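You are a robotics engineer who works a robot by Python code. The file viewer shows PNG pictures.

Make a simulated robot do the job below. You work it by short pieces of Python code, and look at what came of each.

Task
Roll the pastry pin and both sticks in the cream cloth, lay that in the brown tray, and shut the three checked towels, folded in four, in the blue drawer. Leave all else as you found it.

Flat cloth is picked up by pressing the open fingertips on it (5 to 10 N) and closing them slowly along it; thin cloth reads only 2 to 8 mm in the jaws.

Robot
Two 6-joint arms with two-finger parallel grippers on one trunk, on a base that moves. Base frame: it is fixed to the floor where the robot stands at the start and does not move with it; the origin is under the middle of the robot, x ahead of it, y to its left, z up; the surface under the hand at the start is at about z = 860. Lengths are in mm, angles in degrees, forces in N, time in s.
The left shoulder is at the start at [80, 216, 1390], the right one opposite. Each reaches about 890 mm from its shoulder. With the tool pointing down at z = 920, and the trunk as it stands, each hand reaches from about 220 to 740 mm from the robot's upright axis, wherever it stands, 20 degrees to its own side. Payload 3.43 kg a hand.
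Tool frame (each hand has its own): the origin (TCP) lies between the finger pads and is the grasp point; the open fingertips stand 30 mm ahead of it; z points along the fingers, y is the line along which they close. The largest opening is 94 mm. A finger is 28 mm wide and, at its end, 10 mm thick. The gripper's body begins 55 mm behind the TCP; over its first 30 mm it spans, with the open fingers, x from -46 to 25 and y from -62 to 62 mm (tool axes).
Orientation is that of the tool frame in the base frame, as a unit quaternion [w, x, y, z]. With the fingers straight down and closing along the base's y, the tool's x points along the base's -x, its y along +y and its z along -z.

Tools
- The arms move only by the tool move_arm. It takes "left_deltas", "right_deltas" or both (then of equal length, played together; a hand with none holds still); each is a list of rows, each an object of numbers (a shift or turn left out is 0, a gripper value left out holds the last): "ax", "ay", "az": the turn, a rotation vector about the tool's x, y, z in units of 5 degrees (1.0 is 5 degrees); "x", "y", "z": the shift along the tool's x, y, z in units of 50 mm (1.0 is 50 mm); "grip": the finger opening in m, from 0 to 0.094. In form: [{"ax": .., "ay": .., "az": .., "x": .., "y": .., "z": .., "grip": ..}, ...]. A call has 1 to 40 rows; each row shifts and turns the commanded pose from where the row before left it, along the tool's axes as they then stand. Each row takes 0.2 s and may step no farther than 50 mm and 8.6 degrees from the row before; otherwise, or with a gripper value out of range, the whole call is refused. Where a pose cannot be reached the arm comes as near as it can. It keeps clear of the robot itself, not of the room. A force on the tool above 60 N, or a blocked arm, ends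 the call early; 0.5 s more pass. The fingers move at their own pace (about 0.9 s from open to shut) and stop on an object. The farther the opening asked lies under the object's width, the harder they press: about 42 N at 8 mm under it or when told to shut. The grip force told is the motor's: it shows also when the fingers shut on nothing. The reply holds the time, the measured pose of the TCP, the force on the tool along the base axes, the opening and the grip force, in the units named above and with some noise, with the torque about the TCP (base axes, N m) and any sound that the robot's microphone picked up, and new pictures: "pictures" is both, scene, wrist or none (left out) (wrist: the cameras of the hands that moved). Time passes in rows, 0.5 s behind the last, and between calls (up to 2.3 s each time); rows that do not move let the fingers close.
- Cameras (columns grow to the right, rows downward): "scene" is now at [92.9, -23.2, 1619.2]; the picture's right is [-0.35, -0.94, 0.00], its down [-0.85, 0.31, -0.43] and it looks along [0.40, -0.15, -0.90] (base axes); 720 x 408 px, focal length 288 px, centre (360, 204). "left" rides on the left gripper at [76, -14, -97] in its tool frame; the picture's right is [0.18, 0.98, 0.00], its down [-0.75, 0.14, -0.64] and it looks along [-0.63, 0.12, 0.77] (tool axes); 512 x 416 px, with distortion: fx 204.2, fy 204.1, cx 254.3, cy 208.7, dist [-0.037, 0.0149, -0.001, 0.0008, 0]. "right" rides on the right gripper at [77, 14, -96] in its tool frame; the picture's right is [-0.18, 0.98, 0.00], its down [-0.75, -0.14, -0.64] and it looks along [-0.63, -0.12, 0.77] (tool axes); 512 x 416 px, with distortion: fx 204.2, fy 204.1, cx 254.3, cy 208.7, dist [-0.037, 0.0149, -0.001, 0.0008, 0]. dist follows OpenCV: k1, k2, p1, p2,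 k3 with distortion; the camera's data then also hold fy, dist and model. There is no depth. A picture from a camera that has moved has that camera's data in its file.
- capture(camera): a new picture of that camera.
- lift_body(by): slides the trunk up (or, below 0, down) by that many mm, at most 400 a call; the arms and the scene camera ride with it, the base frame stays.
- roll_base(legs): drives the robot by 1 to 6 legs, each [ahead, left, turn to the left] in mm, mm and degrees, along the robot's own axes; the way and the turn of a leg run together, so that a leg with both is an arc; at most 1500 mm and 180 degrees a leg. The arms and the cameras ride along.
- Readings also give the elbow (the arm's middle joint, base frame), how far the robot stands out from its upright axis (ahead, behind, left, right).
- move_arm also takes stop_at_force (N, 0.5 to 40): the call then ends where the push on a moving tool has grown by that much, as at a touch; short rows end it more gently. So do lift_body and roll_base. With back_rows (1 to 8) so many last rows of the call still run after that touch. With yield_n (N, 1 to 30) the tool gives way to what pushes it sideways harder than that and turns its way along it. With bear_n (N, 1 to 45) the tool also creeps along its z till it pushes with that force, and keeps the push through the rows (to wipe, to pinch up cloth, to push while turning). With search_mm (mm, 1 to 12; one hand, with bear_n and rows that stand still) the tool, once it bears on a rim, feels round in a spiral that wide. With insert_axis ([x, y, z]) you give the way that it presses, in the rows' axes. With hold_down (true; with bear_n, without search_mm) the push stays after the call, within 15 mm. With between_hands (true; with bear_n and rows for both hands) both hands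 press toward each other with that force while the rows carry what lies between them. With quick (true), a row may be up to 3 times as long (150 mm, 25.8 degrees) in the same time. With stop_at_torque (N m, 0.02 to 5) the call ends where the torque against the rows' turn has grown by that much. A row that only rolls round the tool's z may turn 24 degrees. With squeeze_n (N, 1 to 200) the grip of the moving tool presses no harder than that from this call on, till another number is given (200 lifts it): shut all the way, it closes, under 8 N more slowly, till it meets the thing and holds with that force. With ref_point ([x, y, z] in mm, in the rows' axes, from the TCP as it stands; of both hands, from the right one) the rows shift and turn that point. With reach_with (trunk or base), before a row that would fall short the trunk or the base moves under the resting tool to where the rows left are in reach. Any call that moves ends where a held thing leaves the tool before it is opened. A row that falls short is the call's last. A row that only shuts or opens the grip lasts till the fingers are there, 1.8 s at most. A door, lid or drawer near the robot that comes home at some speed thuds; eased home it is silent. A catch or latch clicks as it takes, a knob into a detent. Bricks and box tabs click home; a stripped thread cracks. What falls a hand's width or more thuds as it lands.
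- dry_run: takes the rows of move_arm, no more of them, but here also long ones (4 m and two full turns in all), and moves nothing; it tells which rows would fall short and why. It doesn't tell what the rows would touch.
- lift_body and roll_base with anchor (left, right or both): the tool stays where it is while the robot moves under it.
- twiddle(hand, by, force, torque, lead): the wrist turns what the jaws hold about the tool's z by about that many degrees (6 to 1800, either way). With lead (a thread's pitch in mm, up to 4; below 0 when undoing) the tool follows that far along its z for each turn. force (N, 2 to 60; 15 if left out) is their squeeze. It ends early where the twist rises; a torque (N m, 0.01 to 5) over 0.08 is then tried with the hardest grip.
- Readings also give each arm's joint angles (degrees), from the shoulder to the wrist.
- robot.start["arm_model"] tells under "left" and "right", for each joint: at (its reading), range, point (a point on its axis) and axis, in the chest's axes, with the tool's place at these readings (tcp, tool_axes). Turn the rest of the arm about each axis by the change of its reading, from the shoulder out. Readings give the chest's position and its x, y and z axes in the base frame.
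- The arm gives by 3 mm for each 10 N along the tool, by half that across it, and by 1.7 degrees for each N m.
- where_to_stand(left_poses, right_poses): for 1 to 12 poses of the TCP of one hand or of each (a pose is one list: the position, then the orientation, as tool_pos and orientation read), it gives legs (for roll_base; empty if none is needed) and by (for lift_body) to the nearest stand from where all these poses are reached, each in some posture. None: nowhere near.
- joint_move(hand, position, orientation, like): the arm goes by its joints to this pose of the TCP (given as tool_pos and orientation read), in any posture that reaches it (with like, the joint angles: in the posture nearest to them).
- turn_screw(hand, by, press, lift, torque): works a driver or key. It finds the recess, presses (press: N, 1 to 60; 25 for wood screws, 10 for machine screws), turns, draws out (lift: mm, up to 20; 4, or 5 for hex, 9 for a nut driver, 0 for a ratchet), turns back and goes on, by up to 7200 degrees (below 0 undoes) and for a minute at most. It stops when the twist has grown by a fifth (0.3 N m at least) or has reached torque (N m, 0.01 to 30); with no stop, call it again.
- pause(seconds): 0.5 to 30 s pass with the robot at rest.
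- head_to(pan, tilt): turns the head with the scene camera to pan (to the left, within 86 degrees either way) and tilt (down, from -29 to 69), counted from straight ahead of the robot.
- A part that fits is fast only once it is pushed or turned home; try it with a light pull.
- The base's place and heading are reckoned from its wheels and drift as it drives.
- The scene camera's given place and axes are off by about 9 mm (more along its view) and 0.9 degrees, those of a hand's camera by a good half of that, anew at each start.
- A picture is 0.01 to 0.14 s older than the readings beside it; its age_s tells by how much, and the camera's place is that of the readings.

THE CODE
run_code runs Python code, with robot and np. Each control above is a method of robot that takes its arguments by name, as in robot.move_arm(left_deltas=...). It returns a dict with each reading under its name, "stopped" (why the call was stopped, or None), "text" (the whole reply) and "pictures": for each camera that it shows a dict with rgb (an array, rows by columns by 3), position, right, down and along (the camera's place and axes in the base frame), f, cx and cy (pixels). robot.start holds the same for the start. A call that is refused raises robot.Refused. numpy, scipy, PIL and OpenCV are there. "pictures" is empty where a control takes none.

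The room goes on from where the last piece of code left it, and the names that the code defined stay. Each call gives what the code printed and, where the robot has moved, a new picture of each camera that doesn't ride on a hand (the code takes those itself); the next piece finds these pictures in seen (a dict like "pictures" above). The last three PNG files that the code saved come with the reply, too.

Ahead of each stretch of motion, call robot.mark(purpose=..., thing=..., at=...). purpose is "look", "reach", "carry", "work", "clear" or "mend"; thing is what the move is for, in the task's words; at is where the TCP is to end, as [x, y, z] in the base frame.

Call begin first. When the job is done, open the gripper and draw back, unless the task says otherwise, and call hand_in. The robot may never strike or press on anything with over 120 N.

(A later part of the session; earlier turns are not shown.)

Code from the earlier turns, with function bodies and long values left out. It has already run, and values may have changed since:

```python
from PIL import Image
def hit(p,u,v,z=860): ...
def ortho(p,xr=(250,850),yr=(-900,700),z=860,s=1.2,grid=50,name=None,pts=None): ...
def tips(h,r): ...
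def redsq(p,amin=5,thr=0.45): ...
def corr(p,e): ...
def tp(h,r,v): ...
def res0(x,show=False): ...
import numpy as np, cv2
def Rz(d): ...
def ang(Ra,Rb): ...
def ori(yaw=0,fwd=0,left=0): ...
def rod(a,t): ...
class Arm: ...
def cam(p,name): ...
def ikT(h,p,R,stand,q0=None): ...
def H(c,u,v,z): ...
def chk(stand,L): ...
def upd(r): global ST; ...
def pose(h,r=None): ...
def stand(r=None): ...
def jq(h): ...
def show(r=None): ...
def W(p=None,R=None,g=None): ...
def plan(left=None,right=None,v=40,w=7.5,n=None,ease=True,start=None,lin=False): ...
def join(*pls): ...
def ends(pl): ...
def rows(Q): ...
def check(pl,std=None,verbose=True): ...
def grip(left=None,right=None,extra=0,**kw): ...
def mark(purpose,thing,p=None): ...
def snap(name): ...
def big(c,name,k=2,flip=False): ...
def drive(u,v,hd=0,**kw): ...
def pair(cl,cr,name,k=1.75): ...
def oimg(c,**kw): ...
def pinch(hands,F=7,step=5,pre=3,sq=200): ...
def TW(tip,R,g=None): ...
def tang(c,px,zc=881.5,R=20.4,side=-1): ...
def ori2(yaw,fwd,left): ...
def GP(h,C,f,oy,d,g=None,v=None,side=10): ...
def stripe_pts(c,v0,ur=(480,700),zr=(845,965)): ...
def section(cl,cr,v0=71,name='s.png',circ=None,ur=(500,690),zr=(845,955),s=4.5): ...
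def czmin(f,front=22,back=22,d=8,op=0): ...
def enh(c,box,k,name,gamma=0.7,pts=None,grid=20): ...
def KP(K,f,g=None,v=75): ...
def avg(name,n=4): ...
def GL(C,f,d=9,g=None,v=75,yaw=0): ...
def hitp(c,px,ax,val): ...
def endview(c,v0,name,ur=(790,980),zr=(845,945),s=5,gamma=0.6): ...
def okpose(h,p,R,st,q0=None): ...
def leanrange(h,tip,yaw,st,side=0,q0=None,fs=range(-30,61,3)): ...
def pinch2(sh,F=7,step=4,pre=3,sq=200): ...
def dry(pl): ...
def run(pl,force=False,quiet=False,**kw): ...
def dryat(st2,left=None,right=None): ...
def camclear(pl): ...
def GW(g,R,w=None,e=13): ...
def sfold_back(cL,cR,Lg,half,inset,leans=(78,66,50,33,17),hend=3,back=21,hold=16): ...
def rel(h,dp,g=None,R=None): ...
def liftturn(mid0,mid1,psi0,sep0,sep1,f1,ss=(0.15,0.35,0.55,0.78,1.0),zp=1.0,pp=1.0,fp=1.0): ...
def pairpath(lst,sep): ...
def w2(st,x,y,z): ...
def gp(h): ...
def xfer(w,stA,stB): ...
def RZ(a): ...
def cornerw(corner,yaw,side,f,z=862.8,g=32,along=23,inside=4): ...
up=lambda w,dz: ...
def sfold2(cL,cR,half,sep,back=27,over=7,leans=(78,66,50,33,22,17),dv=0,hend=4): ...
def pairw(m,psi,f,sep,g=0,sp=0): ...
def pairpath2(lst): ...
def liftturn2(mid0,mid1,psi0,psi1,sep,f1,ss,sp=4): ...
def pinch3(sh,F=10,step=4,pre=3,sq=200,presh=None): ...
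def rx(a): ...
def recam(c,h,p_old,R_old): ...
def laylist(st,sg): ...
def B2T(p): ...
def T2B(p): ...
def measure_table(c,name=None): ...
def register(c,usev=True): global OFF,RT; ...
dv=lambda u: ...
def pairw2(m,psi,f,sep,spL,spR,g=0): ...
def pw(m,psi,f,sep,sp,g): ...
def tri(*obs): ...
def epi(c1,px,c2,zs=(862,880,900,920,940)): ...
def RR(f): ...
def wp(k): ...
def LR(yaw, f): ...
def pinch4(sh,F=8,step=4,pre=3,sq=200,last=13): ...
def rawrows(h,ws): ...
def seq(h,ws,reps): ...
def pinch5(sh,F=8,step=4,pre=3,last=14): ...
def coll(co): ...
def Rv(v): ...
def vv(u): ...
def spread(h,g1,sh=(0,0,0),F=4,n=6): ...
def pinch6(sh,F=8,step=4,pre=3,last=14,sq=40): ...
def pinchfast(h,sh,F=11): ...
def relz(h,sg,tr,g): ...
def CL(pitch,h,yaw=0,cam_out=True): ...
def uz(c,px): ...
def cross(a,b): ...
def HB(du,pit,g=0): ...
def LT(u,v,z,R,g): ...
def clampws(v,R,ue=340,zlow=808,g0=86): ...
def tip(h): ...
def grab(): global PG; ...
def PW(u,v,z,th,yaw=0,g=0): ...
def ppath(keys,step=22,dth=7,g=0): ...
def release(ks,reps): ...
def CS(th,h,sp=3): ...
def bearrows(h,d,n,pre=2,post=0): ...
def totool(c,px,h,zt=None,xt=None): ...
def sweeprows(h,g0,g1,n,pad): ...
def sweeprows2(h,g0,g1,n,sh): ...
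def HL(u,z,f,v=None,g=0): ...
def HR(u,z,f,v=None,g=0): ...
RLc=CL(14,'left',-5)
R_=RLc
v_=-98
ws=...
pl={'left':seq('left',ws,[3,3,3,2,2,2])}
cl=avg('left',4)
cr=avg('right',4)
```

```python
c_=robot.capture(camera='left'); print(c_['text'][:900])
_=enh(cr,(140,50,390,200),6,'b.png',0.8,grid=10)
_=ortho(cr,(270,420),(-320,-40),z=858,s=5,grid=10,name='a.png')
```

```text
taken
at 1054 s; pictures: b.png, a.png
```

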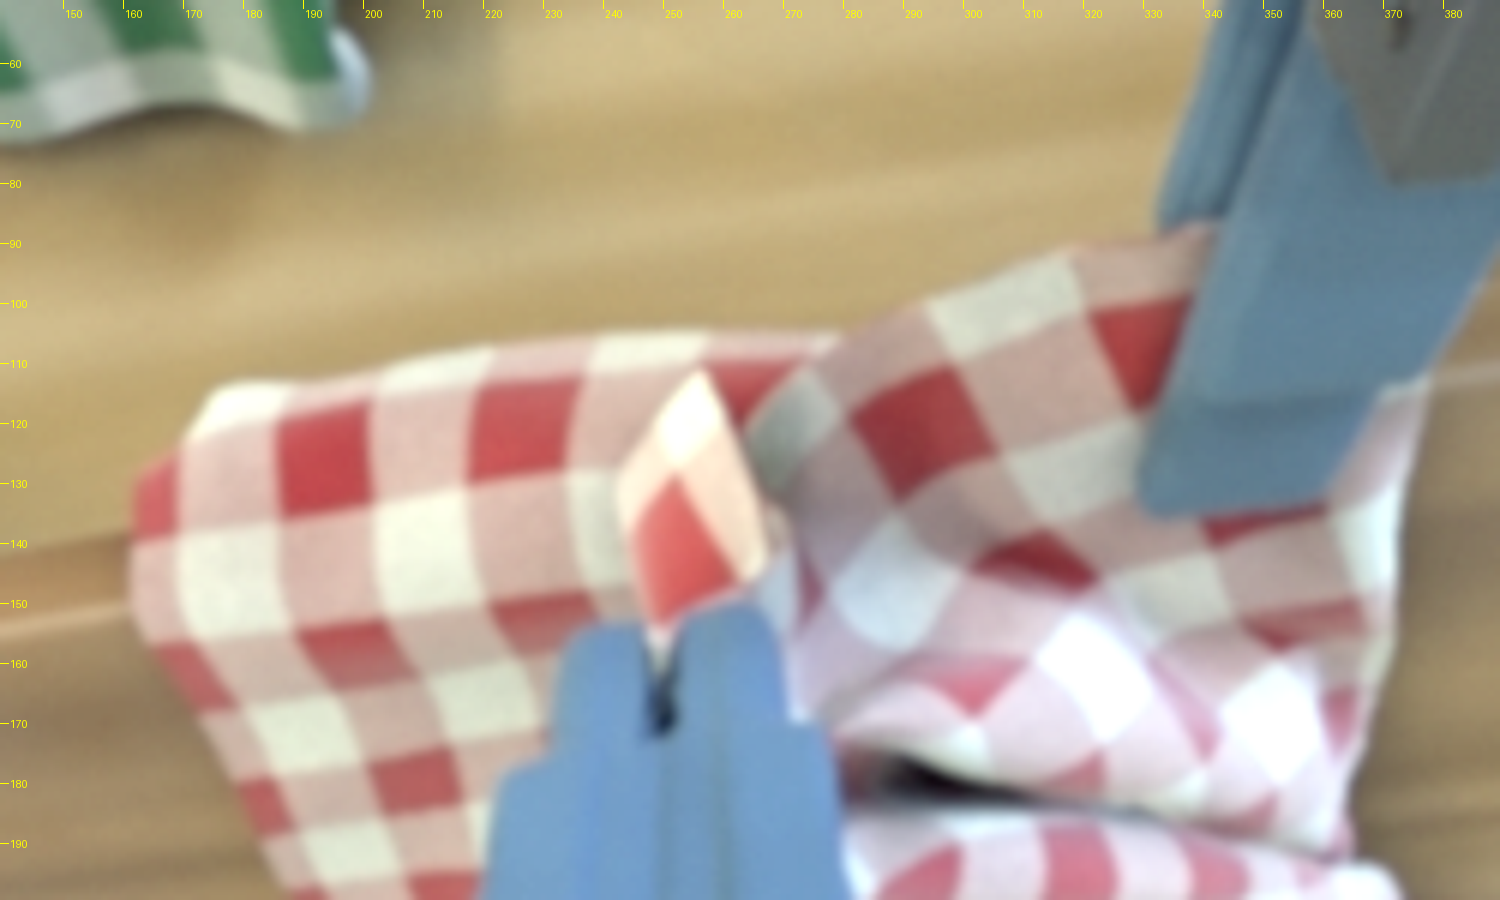

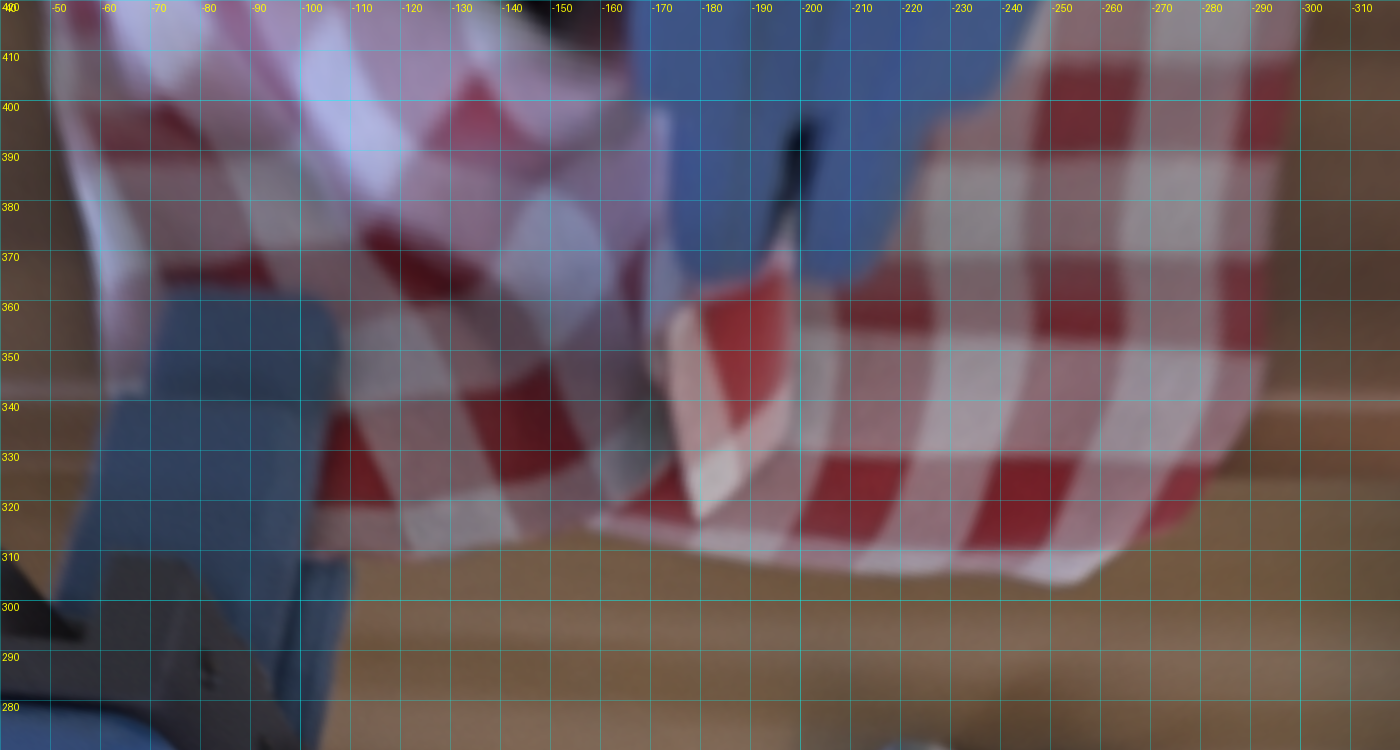

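```python
mark('work','red checked towel',[402,-263,897])
Rr=ori(0,14); RL2=CL(14,'left',-9)
pl=plan(left=[TW([337,-120,874],CL(14,'left',-7),0),TW([339,-143,876],RL2,0)],
        right=[TW([340,-232,922],ori(0,16),0),TW([364,-263,878],Rr,0)],v=15,w=6)
d=dry(pl)
print(dryat(stand(),left=[TW([339,-143,876],RL2,0),TW([372,-145,886],RL2,0)],right=[TW([364,-263,866],Rr,0),TW([412,-263,866],Rr,0)]))
```

```text
DRY: every row is in reach
every row is in reach
at 1054 s; pictures: scene
```

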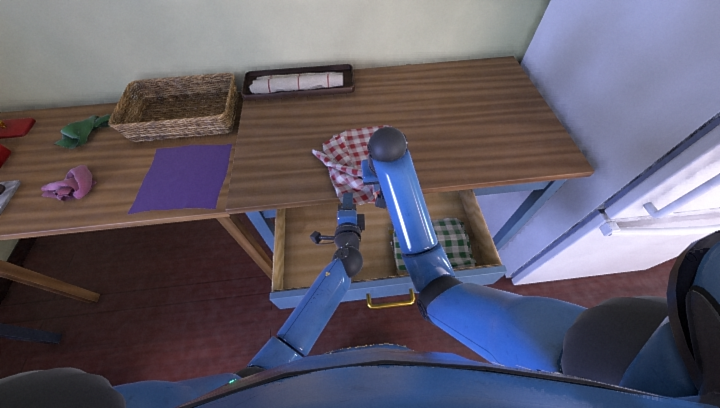

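```python
r=run(pl,quiet=True); show()
r=run({'right':seq('right',[TW([364,-263,861],Rr,0)],[8])},quiet=True,stop_at_force=5); print(tip('right'))
cs=avg('scene',6); cl=avg('left',4); cr=avg('right',4)
pair(cl,cr,'c.png')
```

```text
left p [ 310.8 -139.2  883.2] z [ 0.96 -0.15 -0.24] y [ 0.24 -0.04  0.97] w 7.0 gf 16.4 F [ 2.1 -2.7 -1.2] q [-41   3  85 -67 -33 -18]
right p [ 356.7 -261.6  907. ] z [ 0.24  0.   -0.97] y [-0.01  1.    0.  ] w 2.4 gf 41.8 F [-1.2  4.4 -2.5] q [ -4  21  91  -1 -98   4]
stand [-246.3  -82.1   -0.1 1341.8] t 1056.8 stopped None ["left joints allow a turn about the tool's z of: [150.0, -190.0]", "right joints allow a turn about the tool's z of: [160.0, -170.0]"]
left p [ 311.4 -140.6  882.9] z [ 0.96 -0.15 -0.24] y [ 0.24 -0.04  0.97] w 7.0 gf 15.9 F [ 1.7 -2.1 -1.6] q [-41   3  85 -68 -33 -18]
right p [ 356.9 -262.4  896.7] z [ 0.24  0.01 -0.97] y [-0.    1.    0.01] w 2.4 gf 42.5 F [-0.5  5.2 -0.4] q [ -4  21  90   0 -97   4]
stand [-246.5  -82.1   -0.1 1341.8] t 1058.8 stopped stopped in row 8 (right hand): the force on the tool changed by as much as was asked; the commanded pose now lies on the row's line, as far along as the tool got ["right joints allow a turn about the tool's z of: [160.0, -170.0]", "stopped in row 8 (right hand): the force on the tool changed by as much as was asked; the commanded pose now lies on the row's line, as far along as the tool got"]
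[ 364.04275133 -262.15306088  867.55831202]
at 1059 s; pictures: scene, c.png
```

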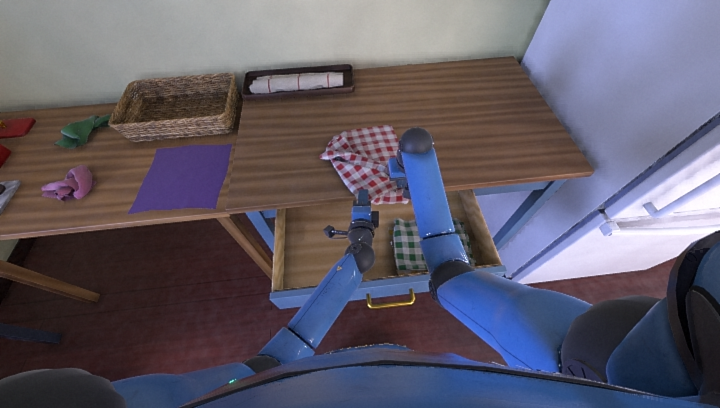

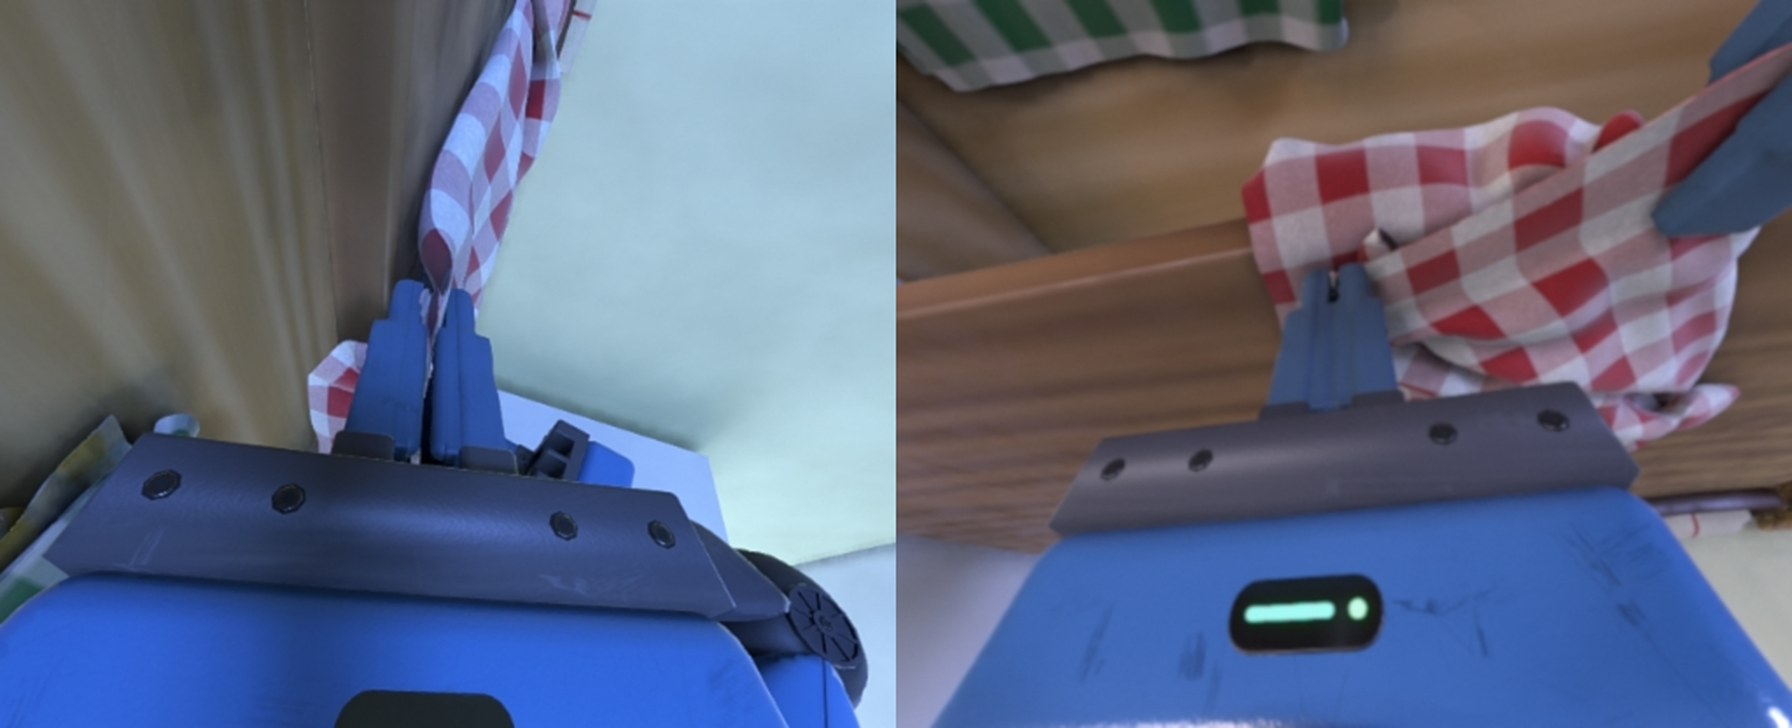

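```python
Lw=[TW([340,-147,884],RL2,0),TW([386,-150,886],RL2,0),TW([372,-158,896],RL2,0)]
Rw=[TW([364,-262,865.5],Rr,0),TW([414,-262,865.5],Rr,0),TW([390,-268,928],ori(0,15),0)]
pl={'left':seq('left',Lw,[2,8,5]),'right':seq('right',Rw,[2,8,5])}
r=run(pl,quiet=True); show()
cs=avg('scene',6); cl=avg('left',4); cr=avg('right',4)
pair(cl,cr,'c.png')
Image.fromarray(np.ascontiguousarray(cr['rgb'][0:240,80:510][::-1,::-1])).resize((430*4,240*4),Image.LANCZOS).save('a.png')
_=ortho(cr,(290,460),(-340,-100),z=862,s=5,grid=10,name='b.png')
```

```text
left p [ 343.1 -152.5  903.3] z [ 0.96 -0.15 -0.24] y [ 0.24 -0.04  0.97] w 7.0 gf 15.6 F [ 1.2 -0.9 -1.2] q [-39   8  83 -63 -33 -23]
right p [ 382.1 -268.9  956.5] z [ 0.26 -0.01 -0.97] y [ 0.    1.   -0.01] w 2.4 gf 42.1 F [ 1.3  1.5 -3.6] q [  -4   27   91   -2 -103    3]
stand [-246.5  -82.1   -0.1 1341.8] t 1062.5 stopped None ["left joints allow a turn about the tool's z of: [150.0, -190.0]", "right joints allow a turn about the tool's z of: [160.0, -170.0]"]
at 1063 s; pictures: scene, c.png, a.png, b.png
```

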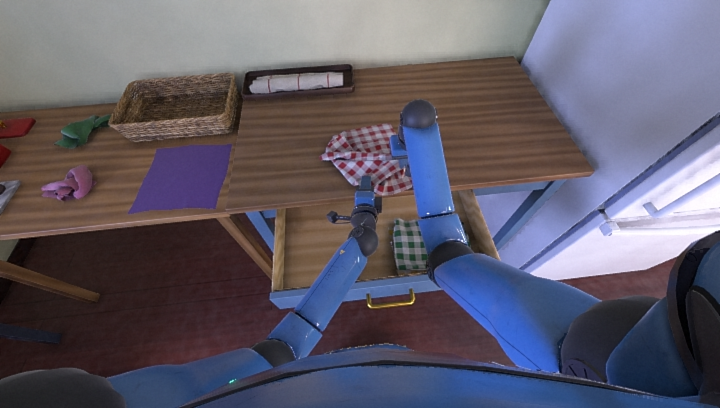

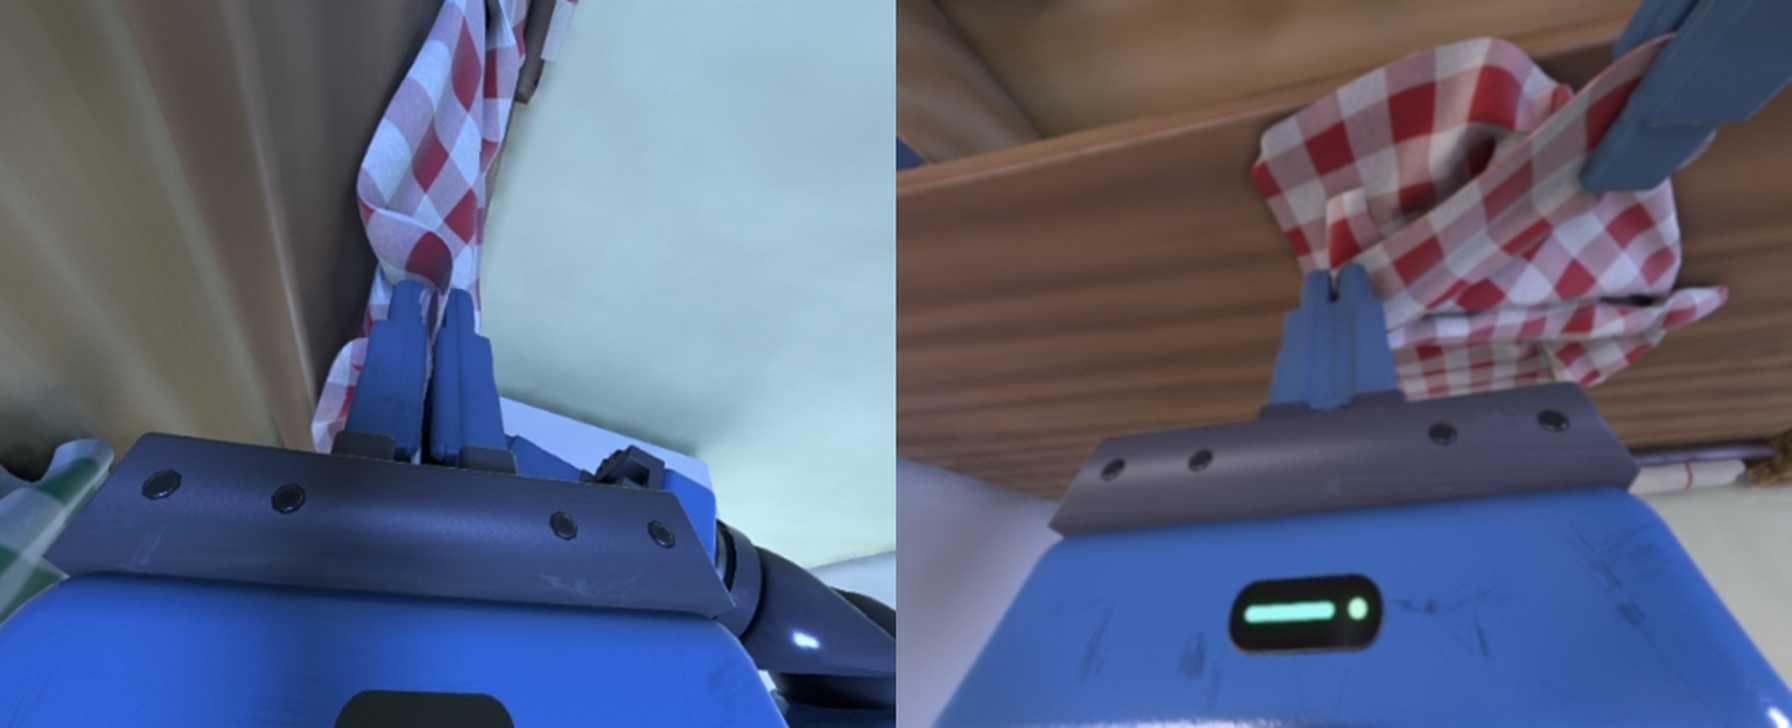

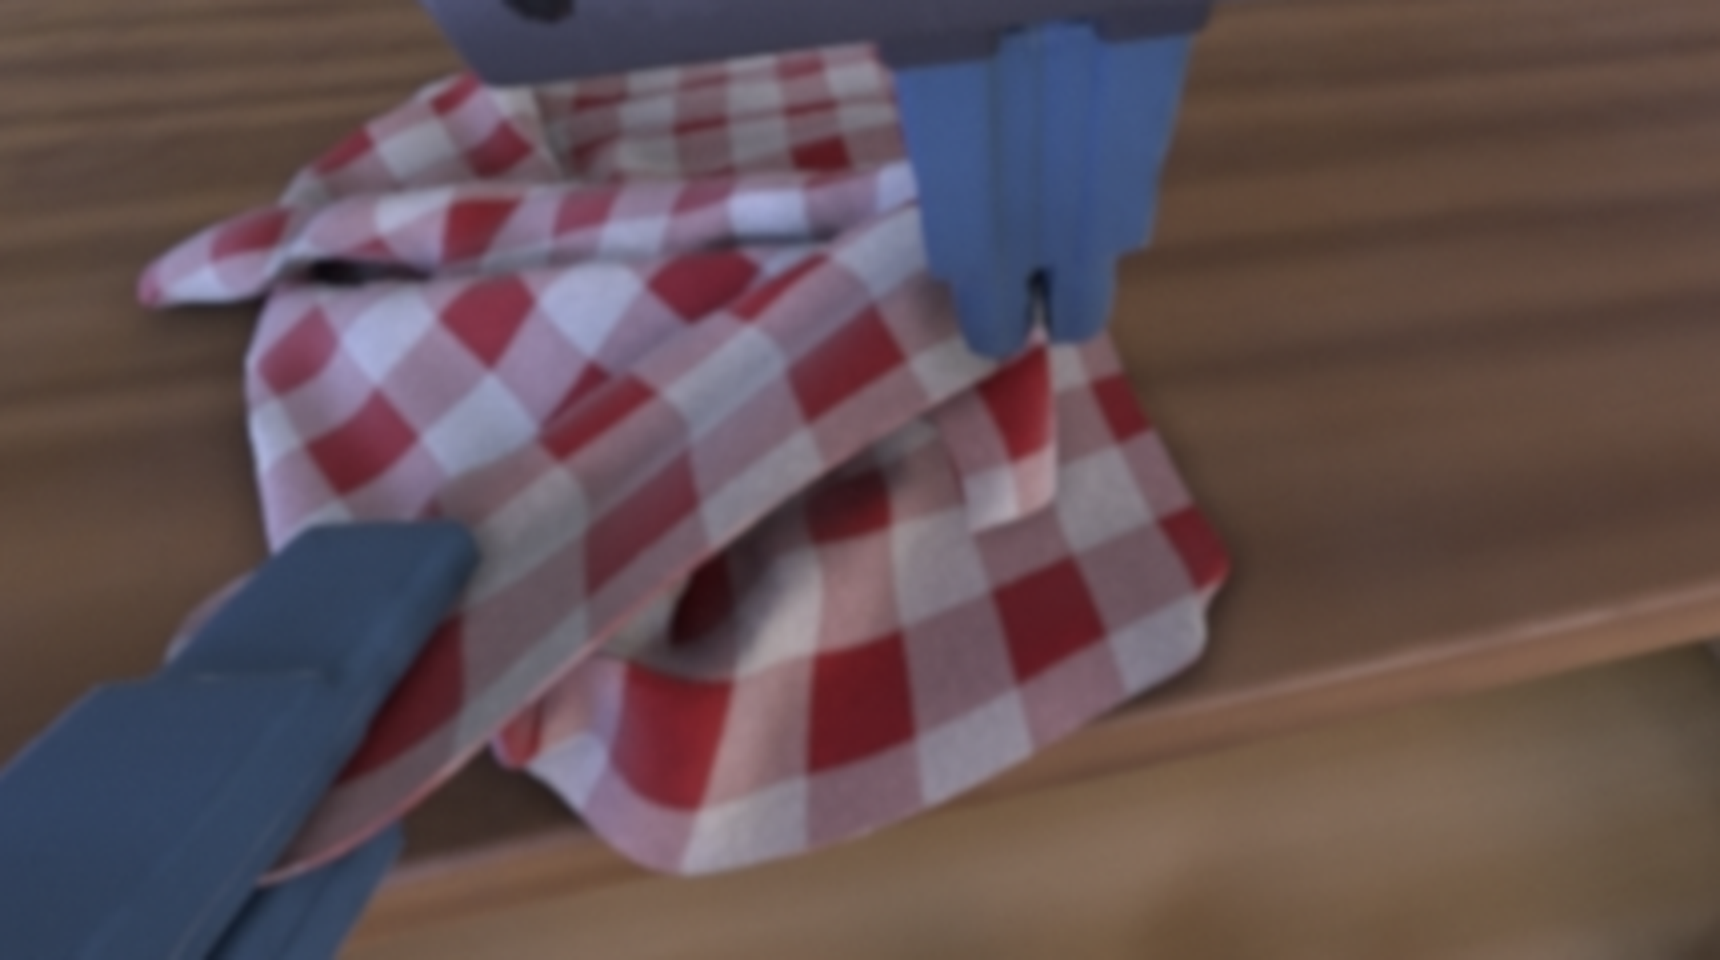

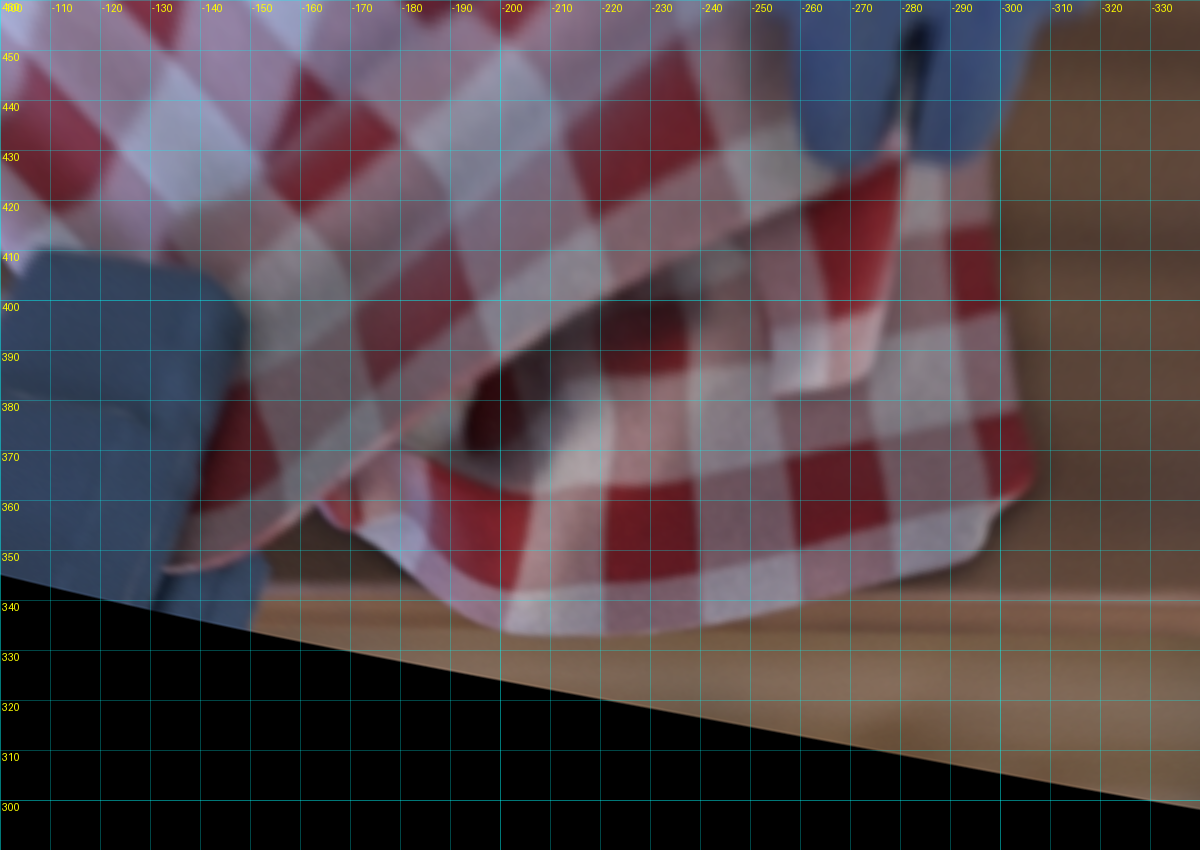

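```python
mark('work','red checked towel',[358,-200,899])
Rr=ori(0,12)
Lw=[TW([382,-174,900],RL2,0),TW([384,-162,894],RL2,0),TW([386,-136,890],RL2,0),TW([386,-106,887],RL2,0),TW([386,-80,886],RL2,0)]
Rw=[TW([372,-294,927],ori(0,14),0),TW([369,-283,906],Rr,0),TW([367,-257,893],Rr,0),TW([366,-227,880],Rr,0),TW([365,-202,870],Rr,0)]
pl={'left':seq('left',Lw,[4,3,3,3,4]),'right':seq('right',Rw,[4,3,3,3,4])}
r=run(pl,quiet=True); show()
cs=avg('scene',6); cl=avg('left',4); cr=avg('right',4)
Image.fromarray(np.ascontiguousarray(cr['rgb'][0:240,40:470][::-1,::-1])).resize((430*4,240*4),Image.LANCZOS).save('a.png')
_=ortho(cr,(290,460),(-340,-60),z=863,s=5,grid=10,name='b.png')
```

```text
left p [357.  -74.9 893.4] z [ 0.96 -0.15 -0.24] y [ 0.24 -0.03  0.97] w 7.0 gf 16.4 F [ 2.   0.7 -1.5] q [-28   3  87 -53 -24 -34]
right p [ 360.1 -201.   899.7] z [ 0.21  0.   -0.98] y [0. 1. 0.] w 2.4 gf 42.4 F [ 1.1 -0.2 -2.7] q [-11  24  86  -2 -98  11]
stand [-246.3  -82.    -0.1 1341.8] t 1066.4 stopped None ["left joints allow a turn about the tool's z of: [140.0, -200.0]", "right joints allow a turn about the tool's z of: [160.0, -180.0]"]
at 1066 s; pictures: scene, a.png, b.png
```

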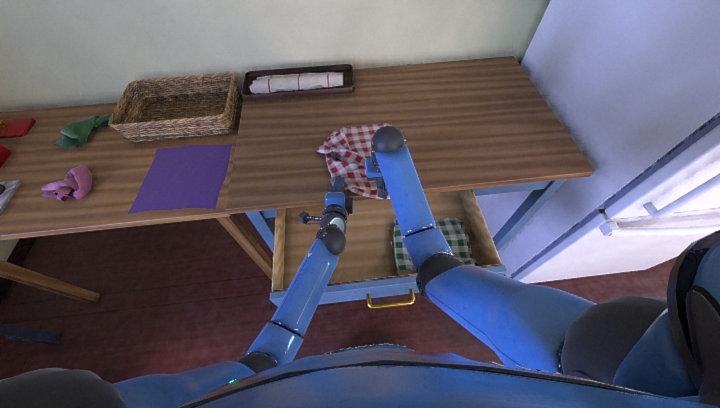

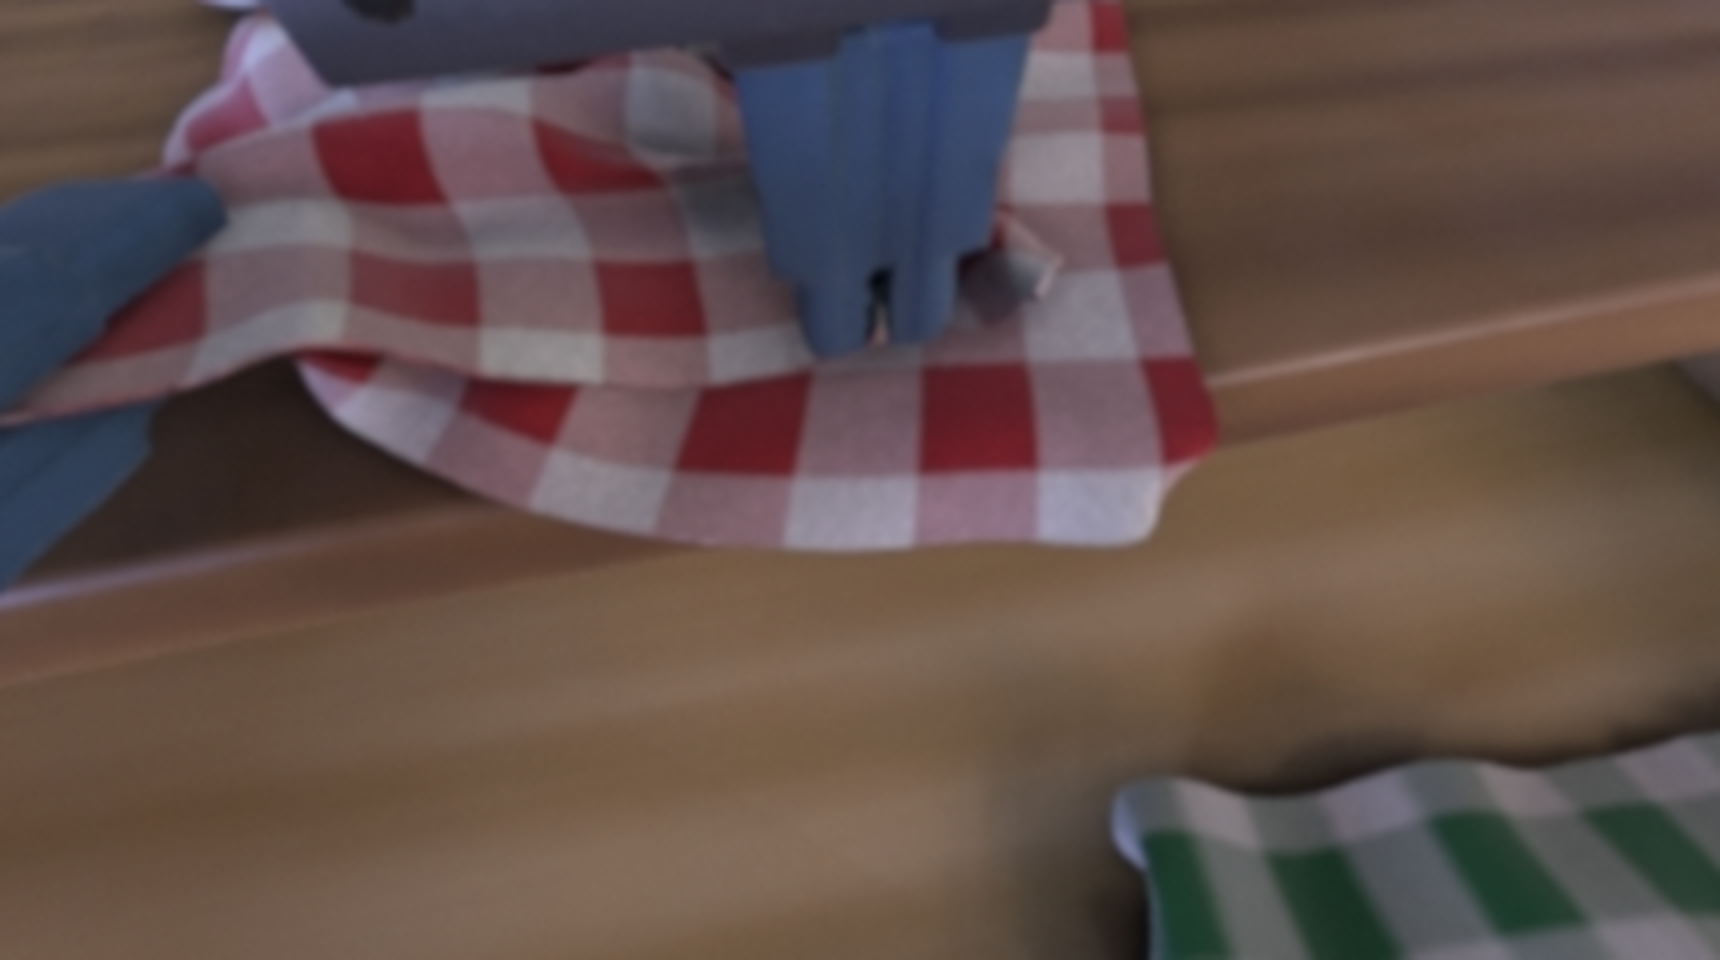

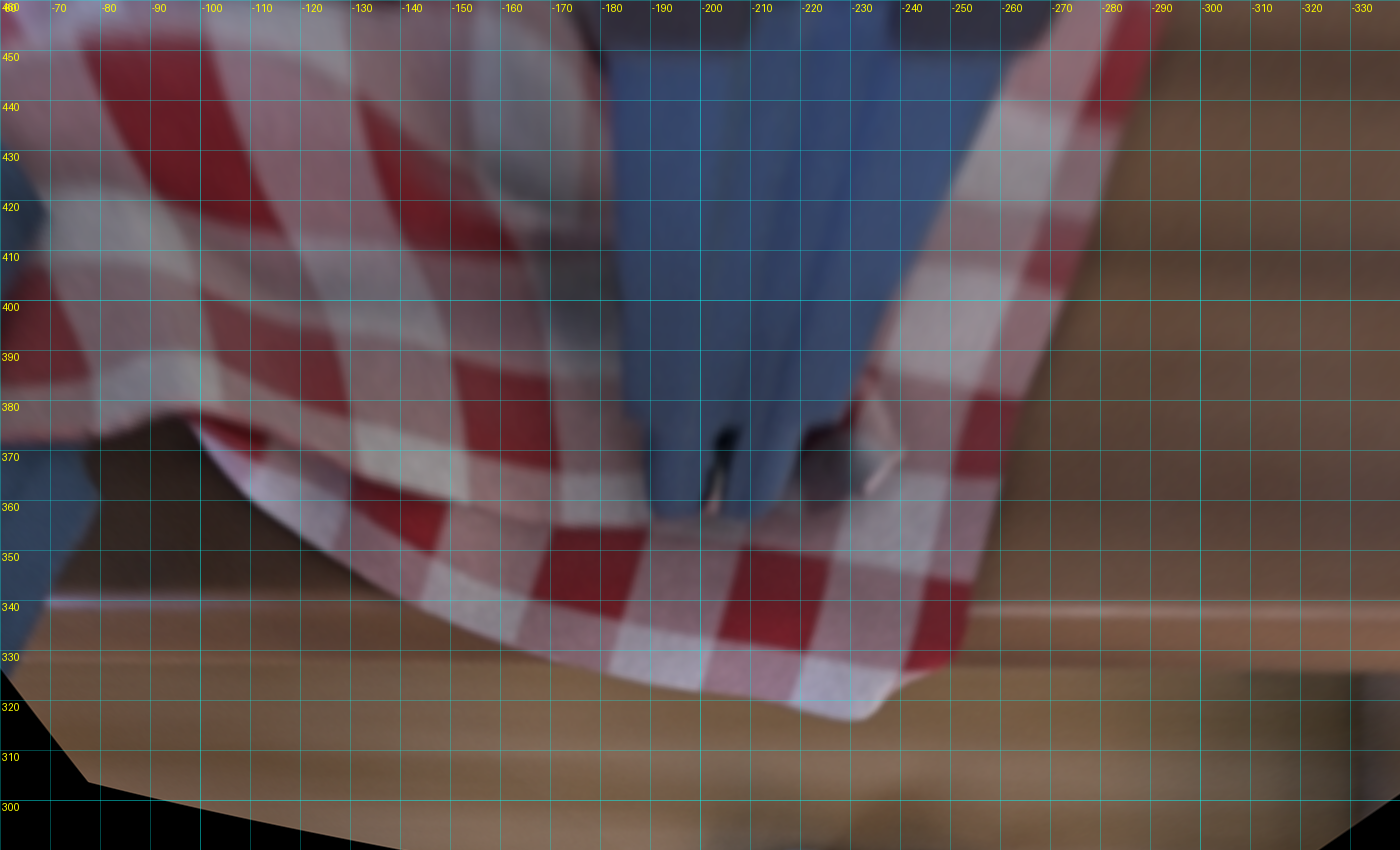

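```python
RL3=CL(14,'left',-14)
for vl_ in (-200,-212,-225):
    print(vl_,dryat(stand(),left=[TW([388,vl_,905],RL3,0)],right=[TW([378,vl_-124,930],ori(0,14),0)]))
_=ortho(cs,(250,720),(-380,100),z=862,s=2.4,grid=50,name='b.png')
```

```text
-200 every row is in reach
-212 every row is in reach
-225 every row is in reach
at 1066 s; pictures: scene, b.png
```

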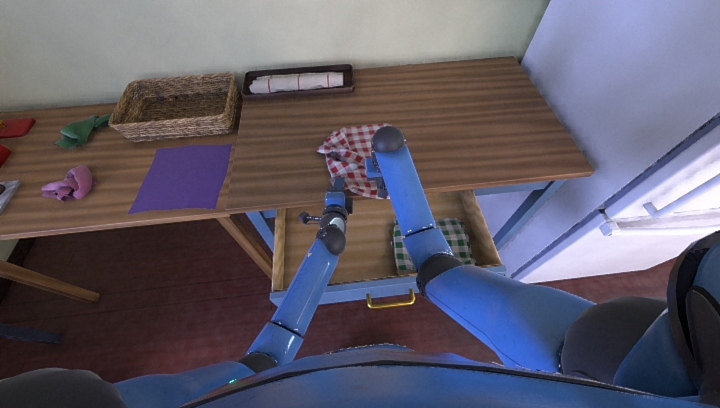

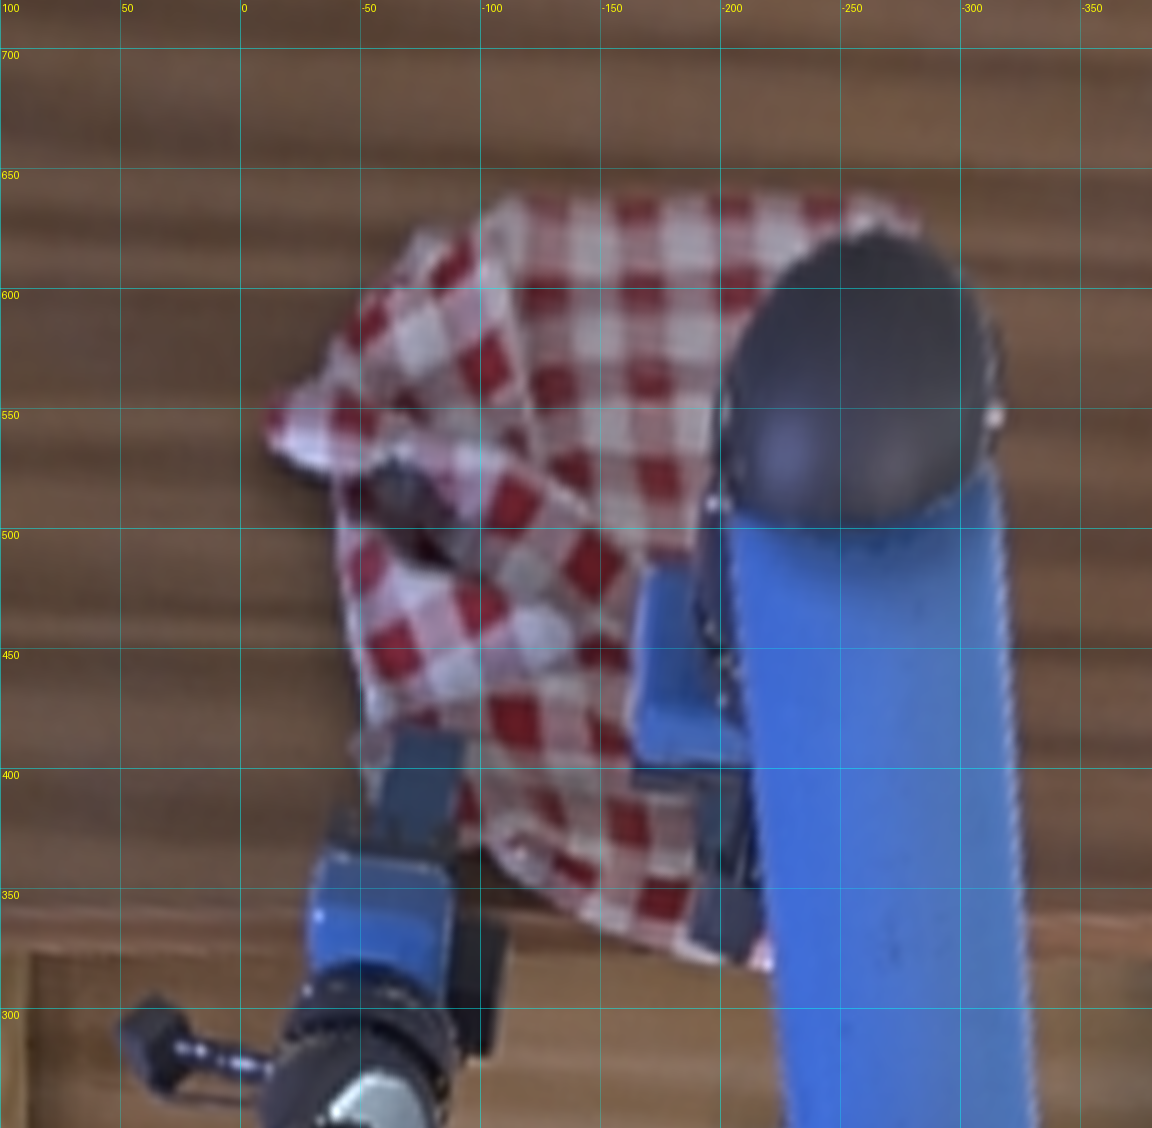

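```python
mark('mend','red checked towel',[372,-243,898])
Rr=ori(0,12)
Lw=[TW([386,-110,905],RL2,0),TW([390,-205,912],RL3,0),TW([390,-224,908],RL3,0),TW([390,-214,898],RL3,0),TW([390,-183,893],RL3,0),TW([390,-152,890],CL(14,'left',-12),0),TW([390,-119,888],CL(14,'left',-11),0)]
Rw=[TW([372,-230,922],ori(0,14),0),TW([382,-328,934],ori(0,14),0),TW([383,-347,928],ori(0,14),0),TW([381,-337,907],Rr,0),TW([379,-306,893],Rr,0),TW([378,-275,881],Rr,0),TW([378,-243,870],Rr,0)]
rp=[4,5,2,3,3,3,4]
pl={'left':seq('left',Lw,rp),'right':seq('right',Rw,rp)}
r=run(pl,quiet=True); show()
cs=avg('scene',6); cl=avg('left',4); cr=avg('right',4)
Image.fromarray(np.ascontiguousarray(cr['rgb'][0:240,40:470][::-1,::-1])).resize((430*4,240*4),Image.LANCZOS).save('a.png')
_=ortho(cr,(290,460),(-380,-100),z=862,s=5,grid=10,name='b.png')
```

```text
left p [ 360.8 -113.8  894.6] z [ 0.95 -0.18 -0.24] y [ 0.24 -0.05  0.97] w 7.0 gf 16.2 F [ 2.7 -2.2 -1.9] q [-32   6  83 -57 -25 -30]
right p [ 370.8 -244.   899.1] z [ 0.21 -0.   -0.98] y [-0.  1. -0.] w 2.4 gf 42.0 F [ 0.7  1.9 -3. ] q [ -6  25  85  -1 -97   6]
stand [-246.1  -82.5   -0.1 1341.8] t 1071.7 stopped None ["left joints allow a turn about the tool's z of: [140.0, -200.0]", "right joints allow a turn about the tool's z of: [160.0, -170.0]"]
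at 1072 s; pictures: scene, a.png, b.png
```

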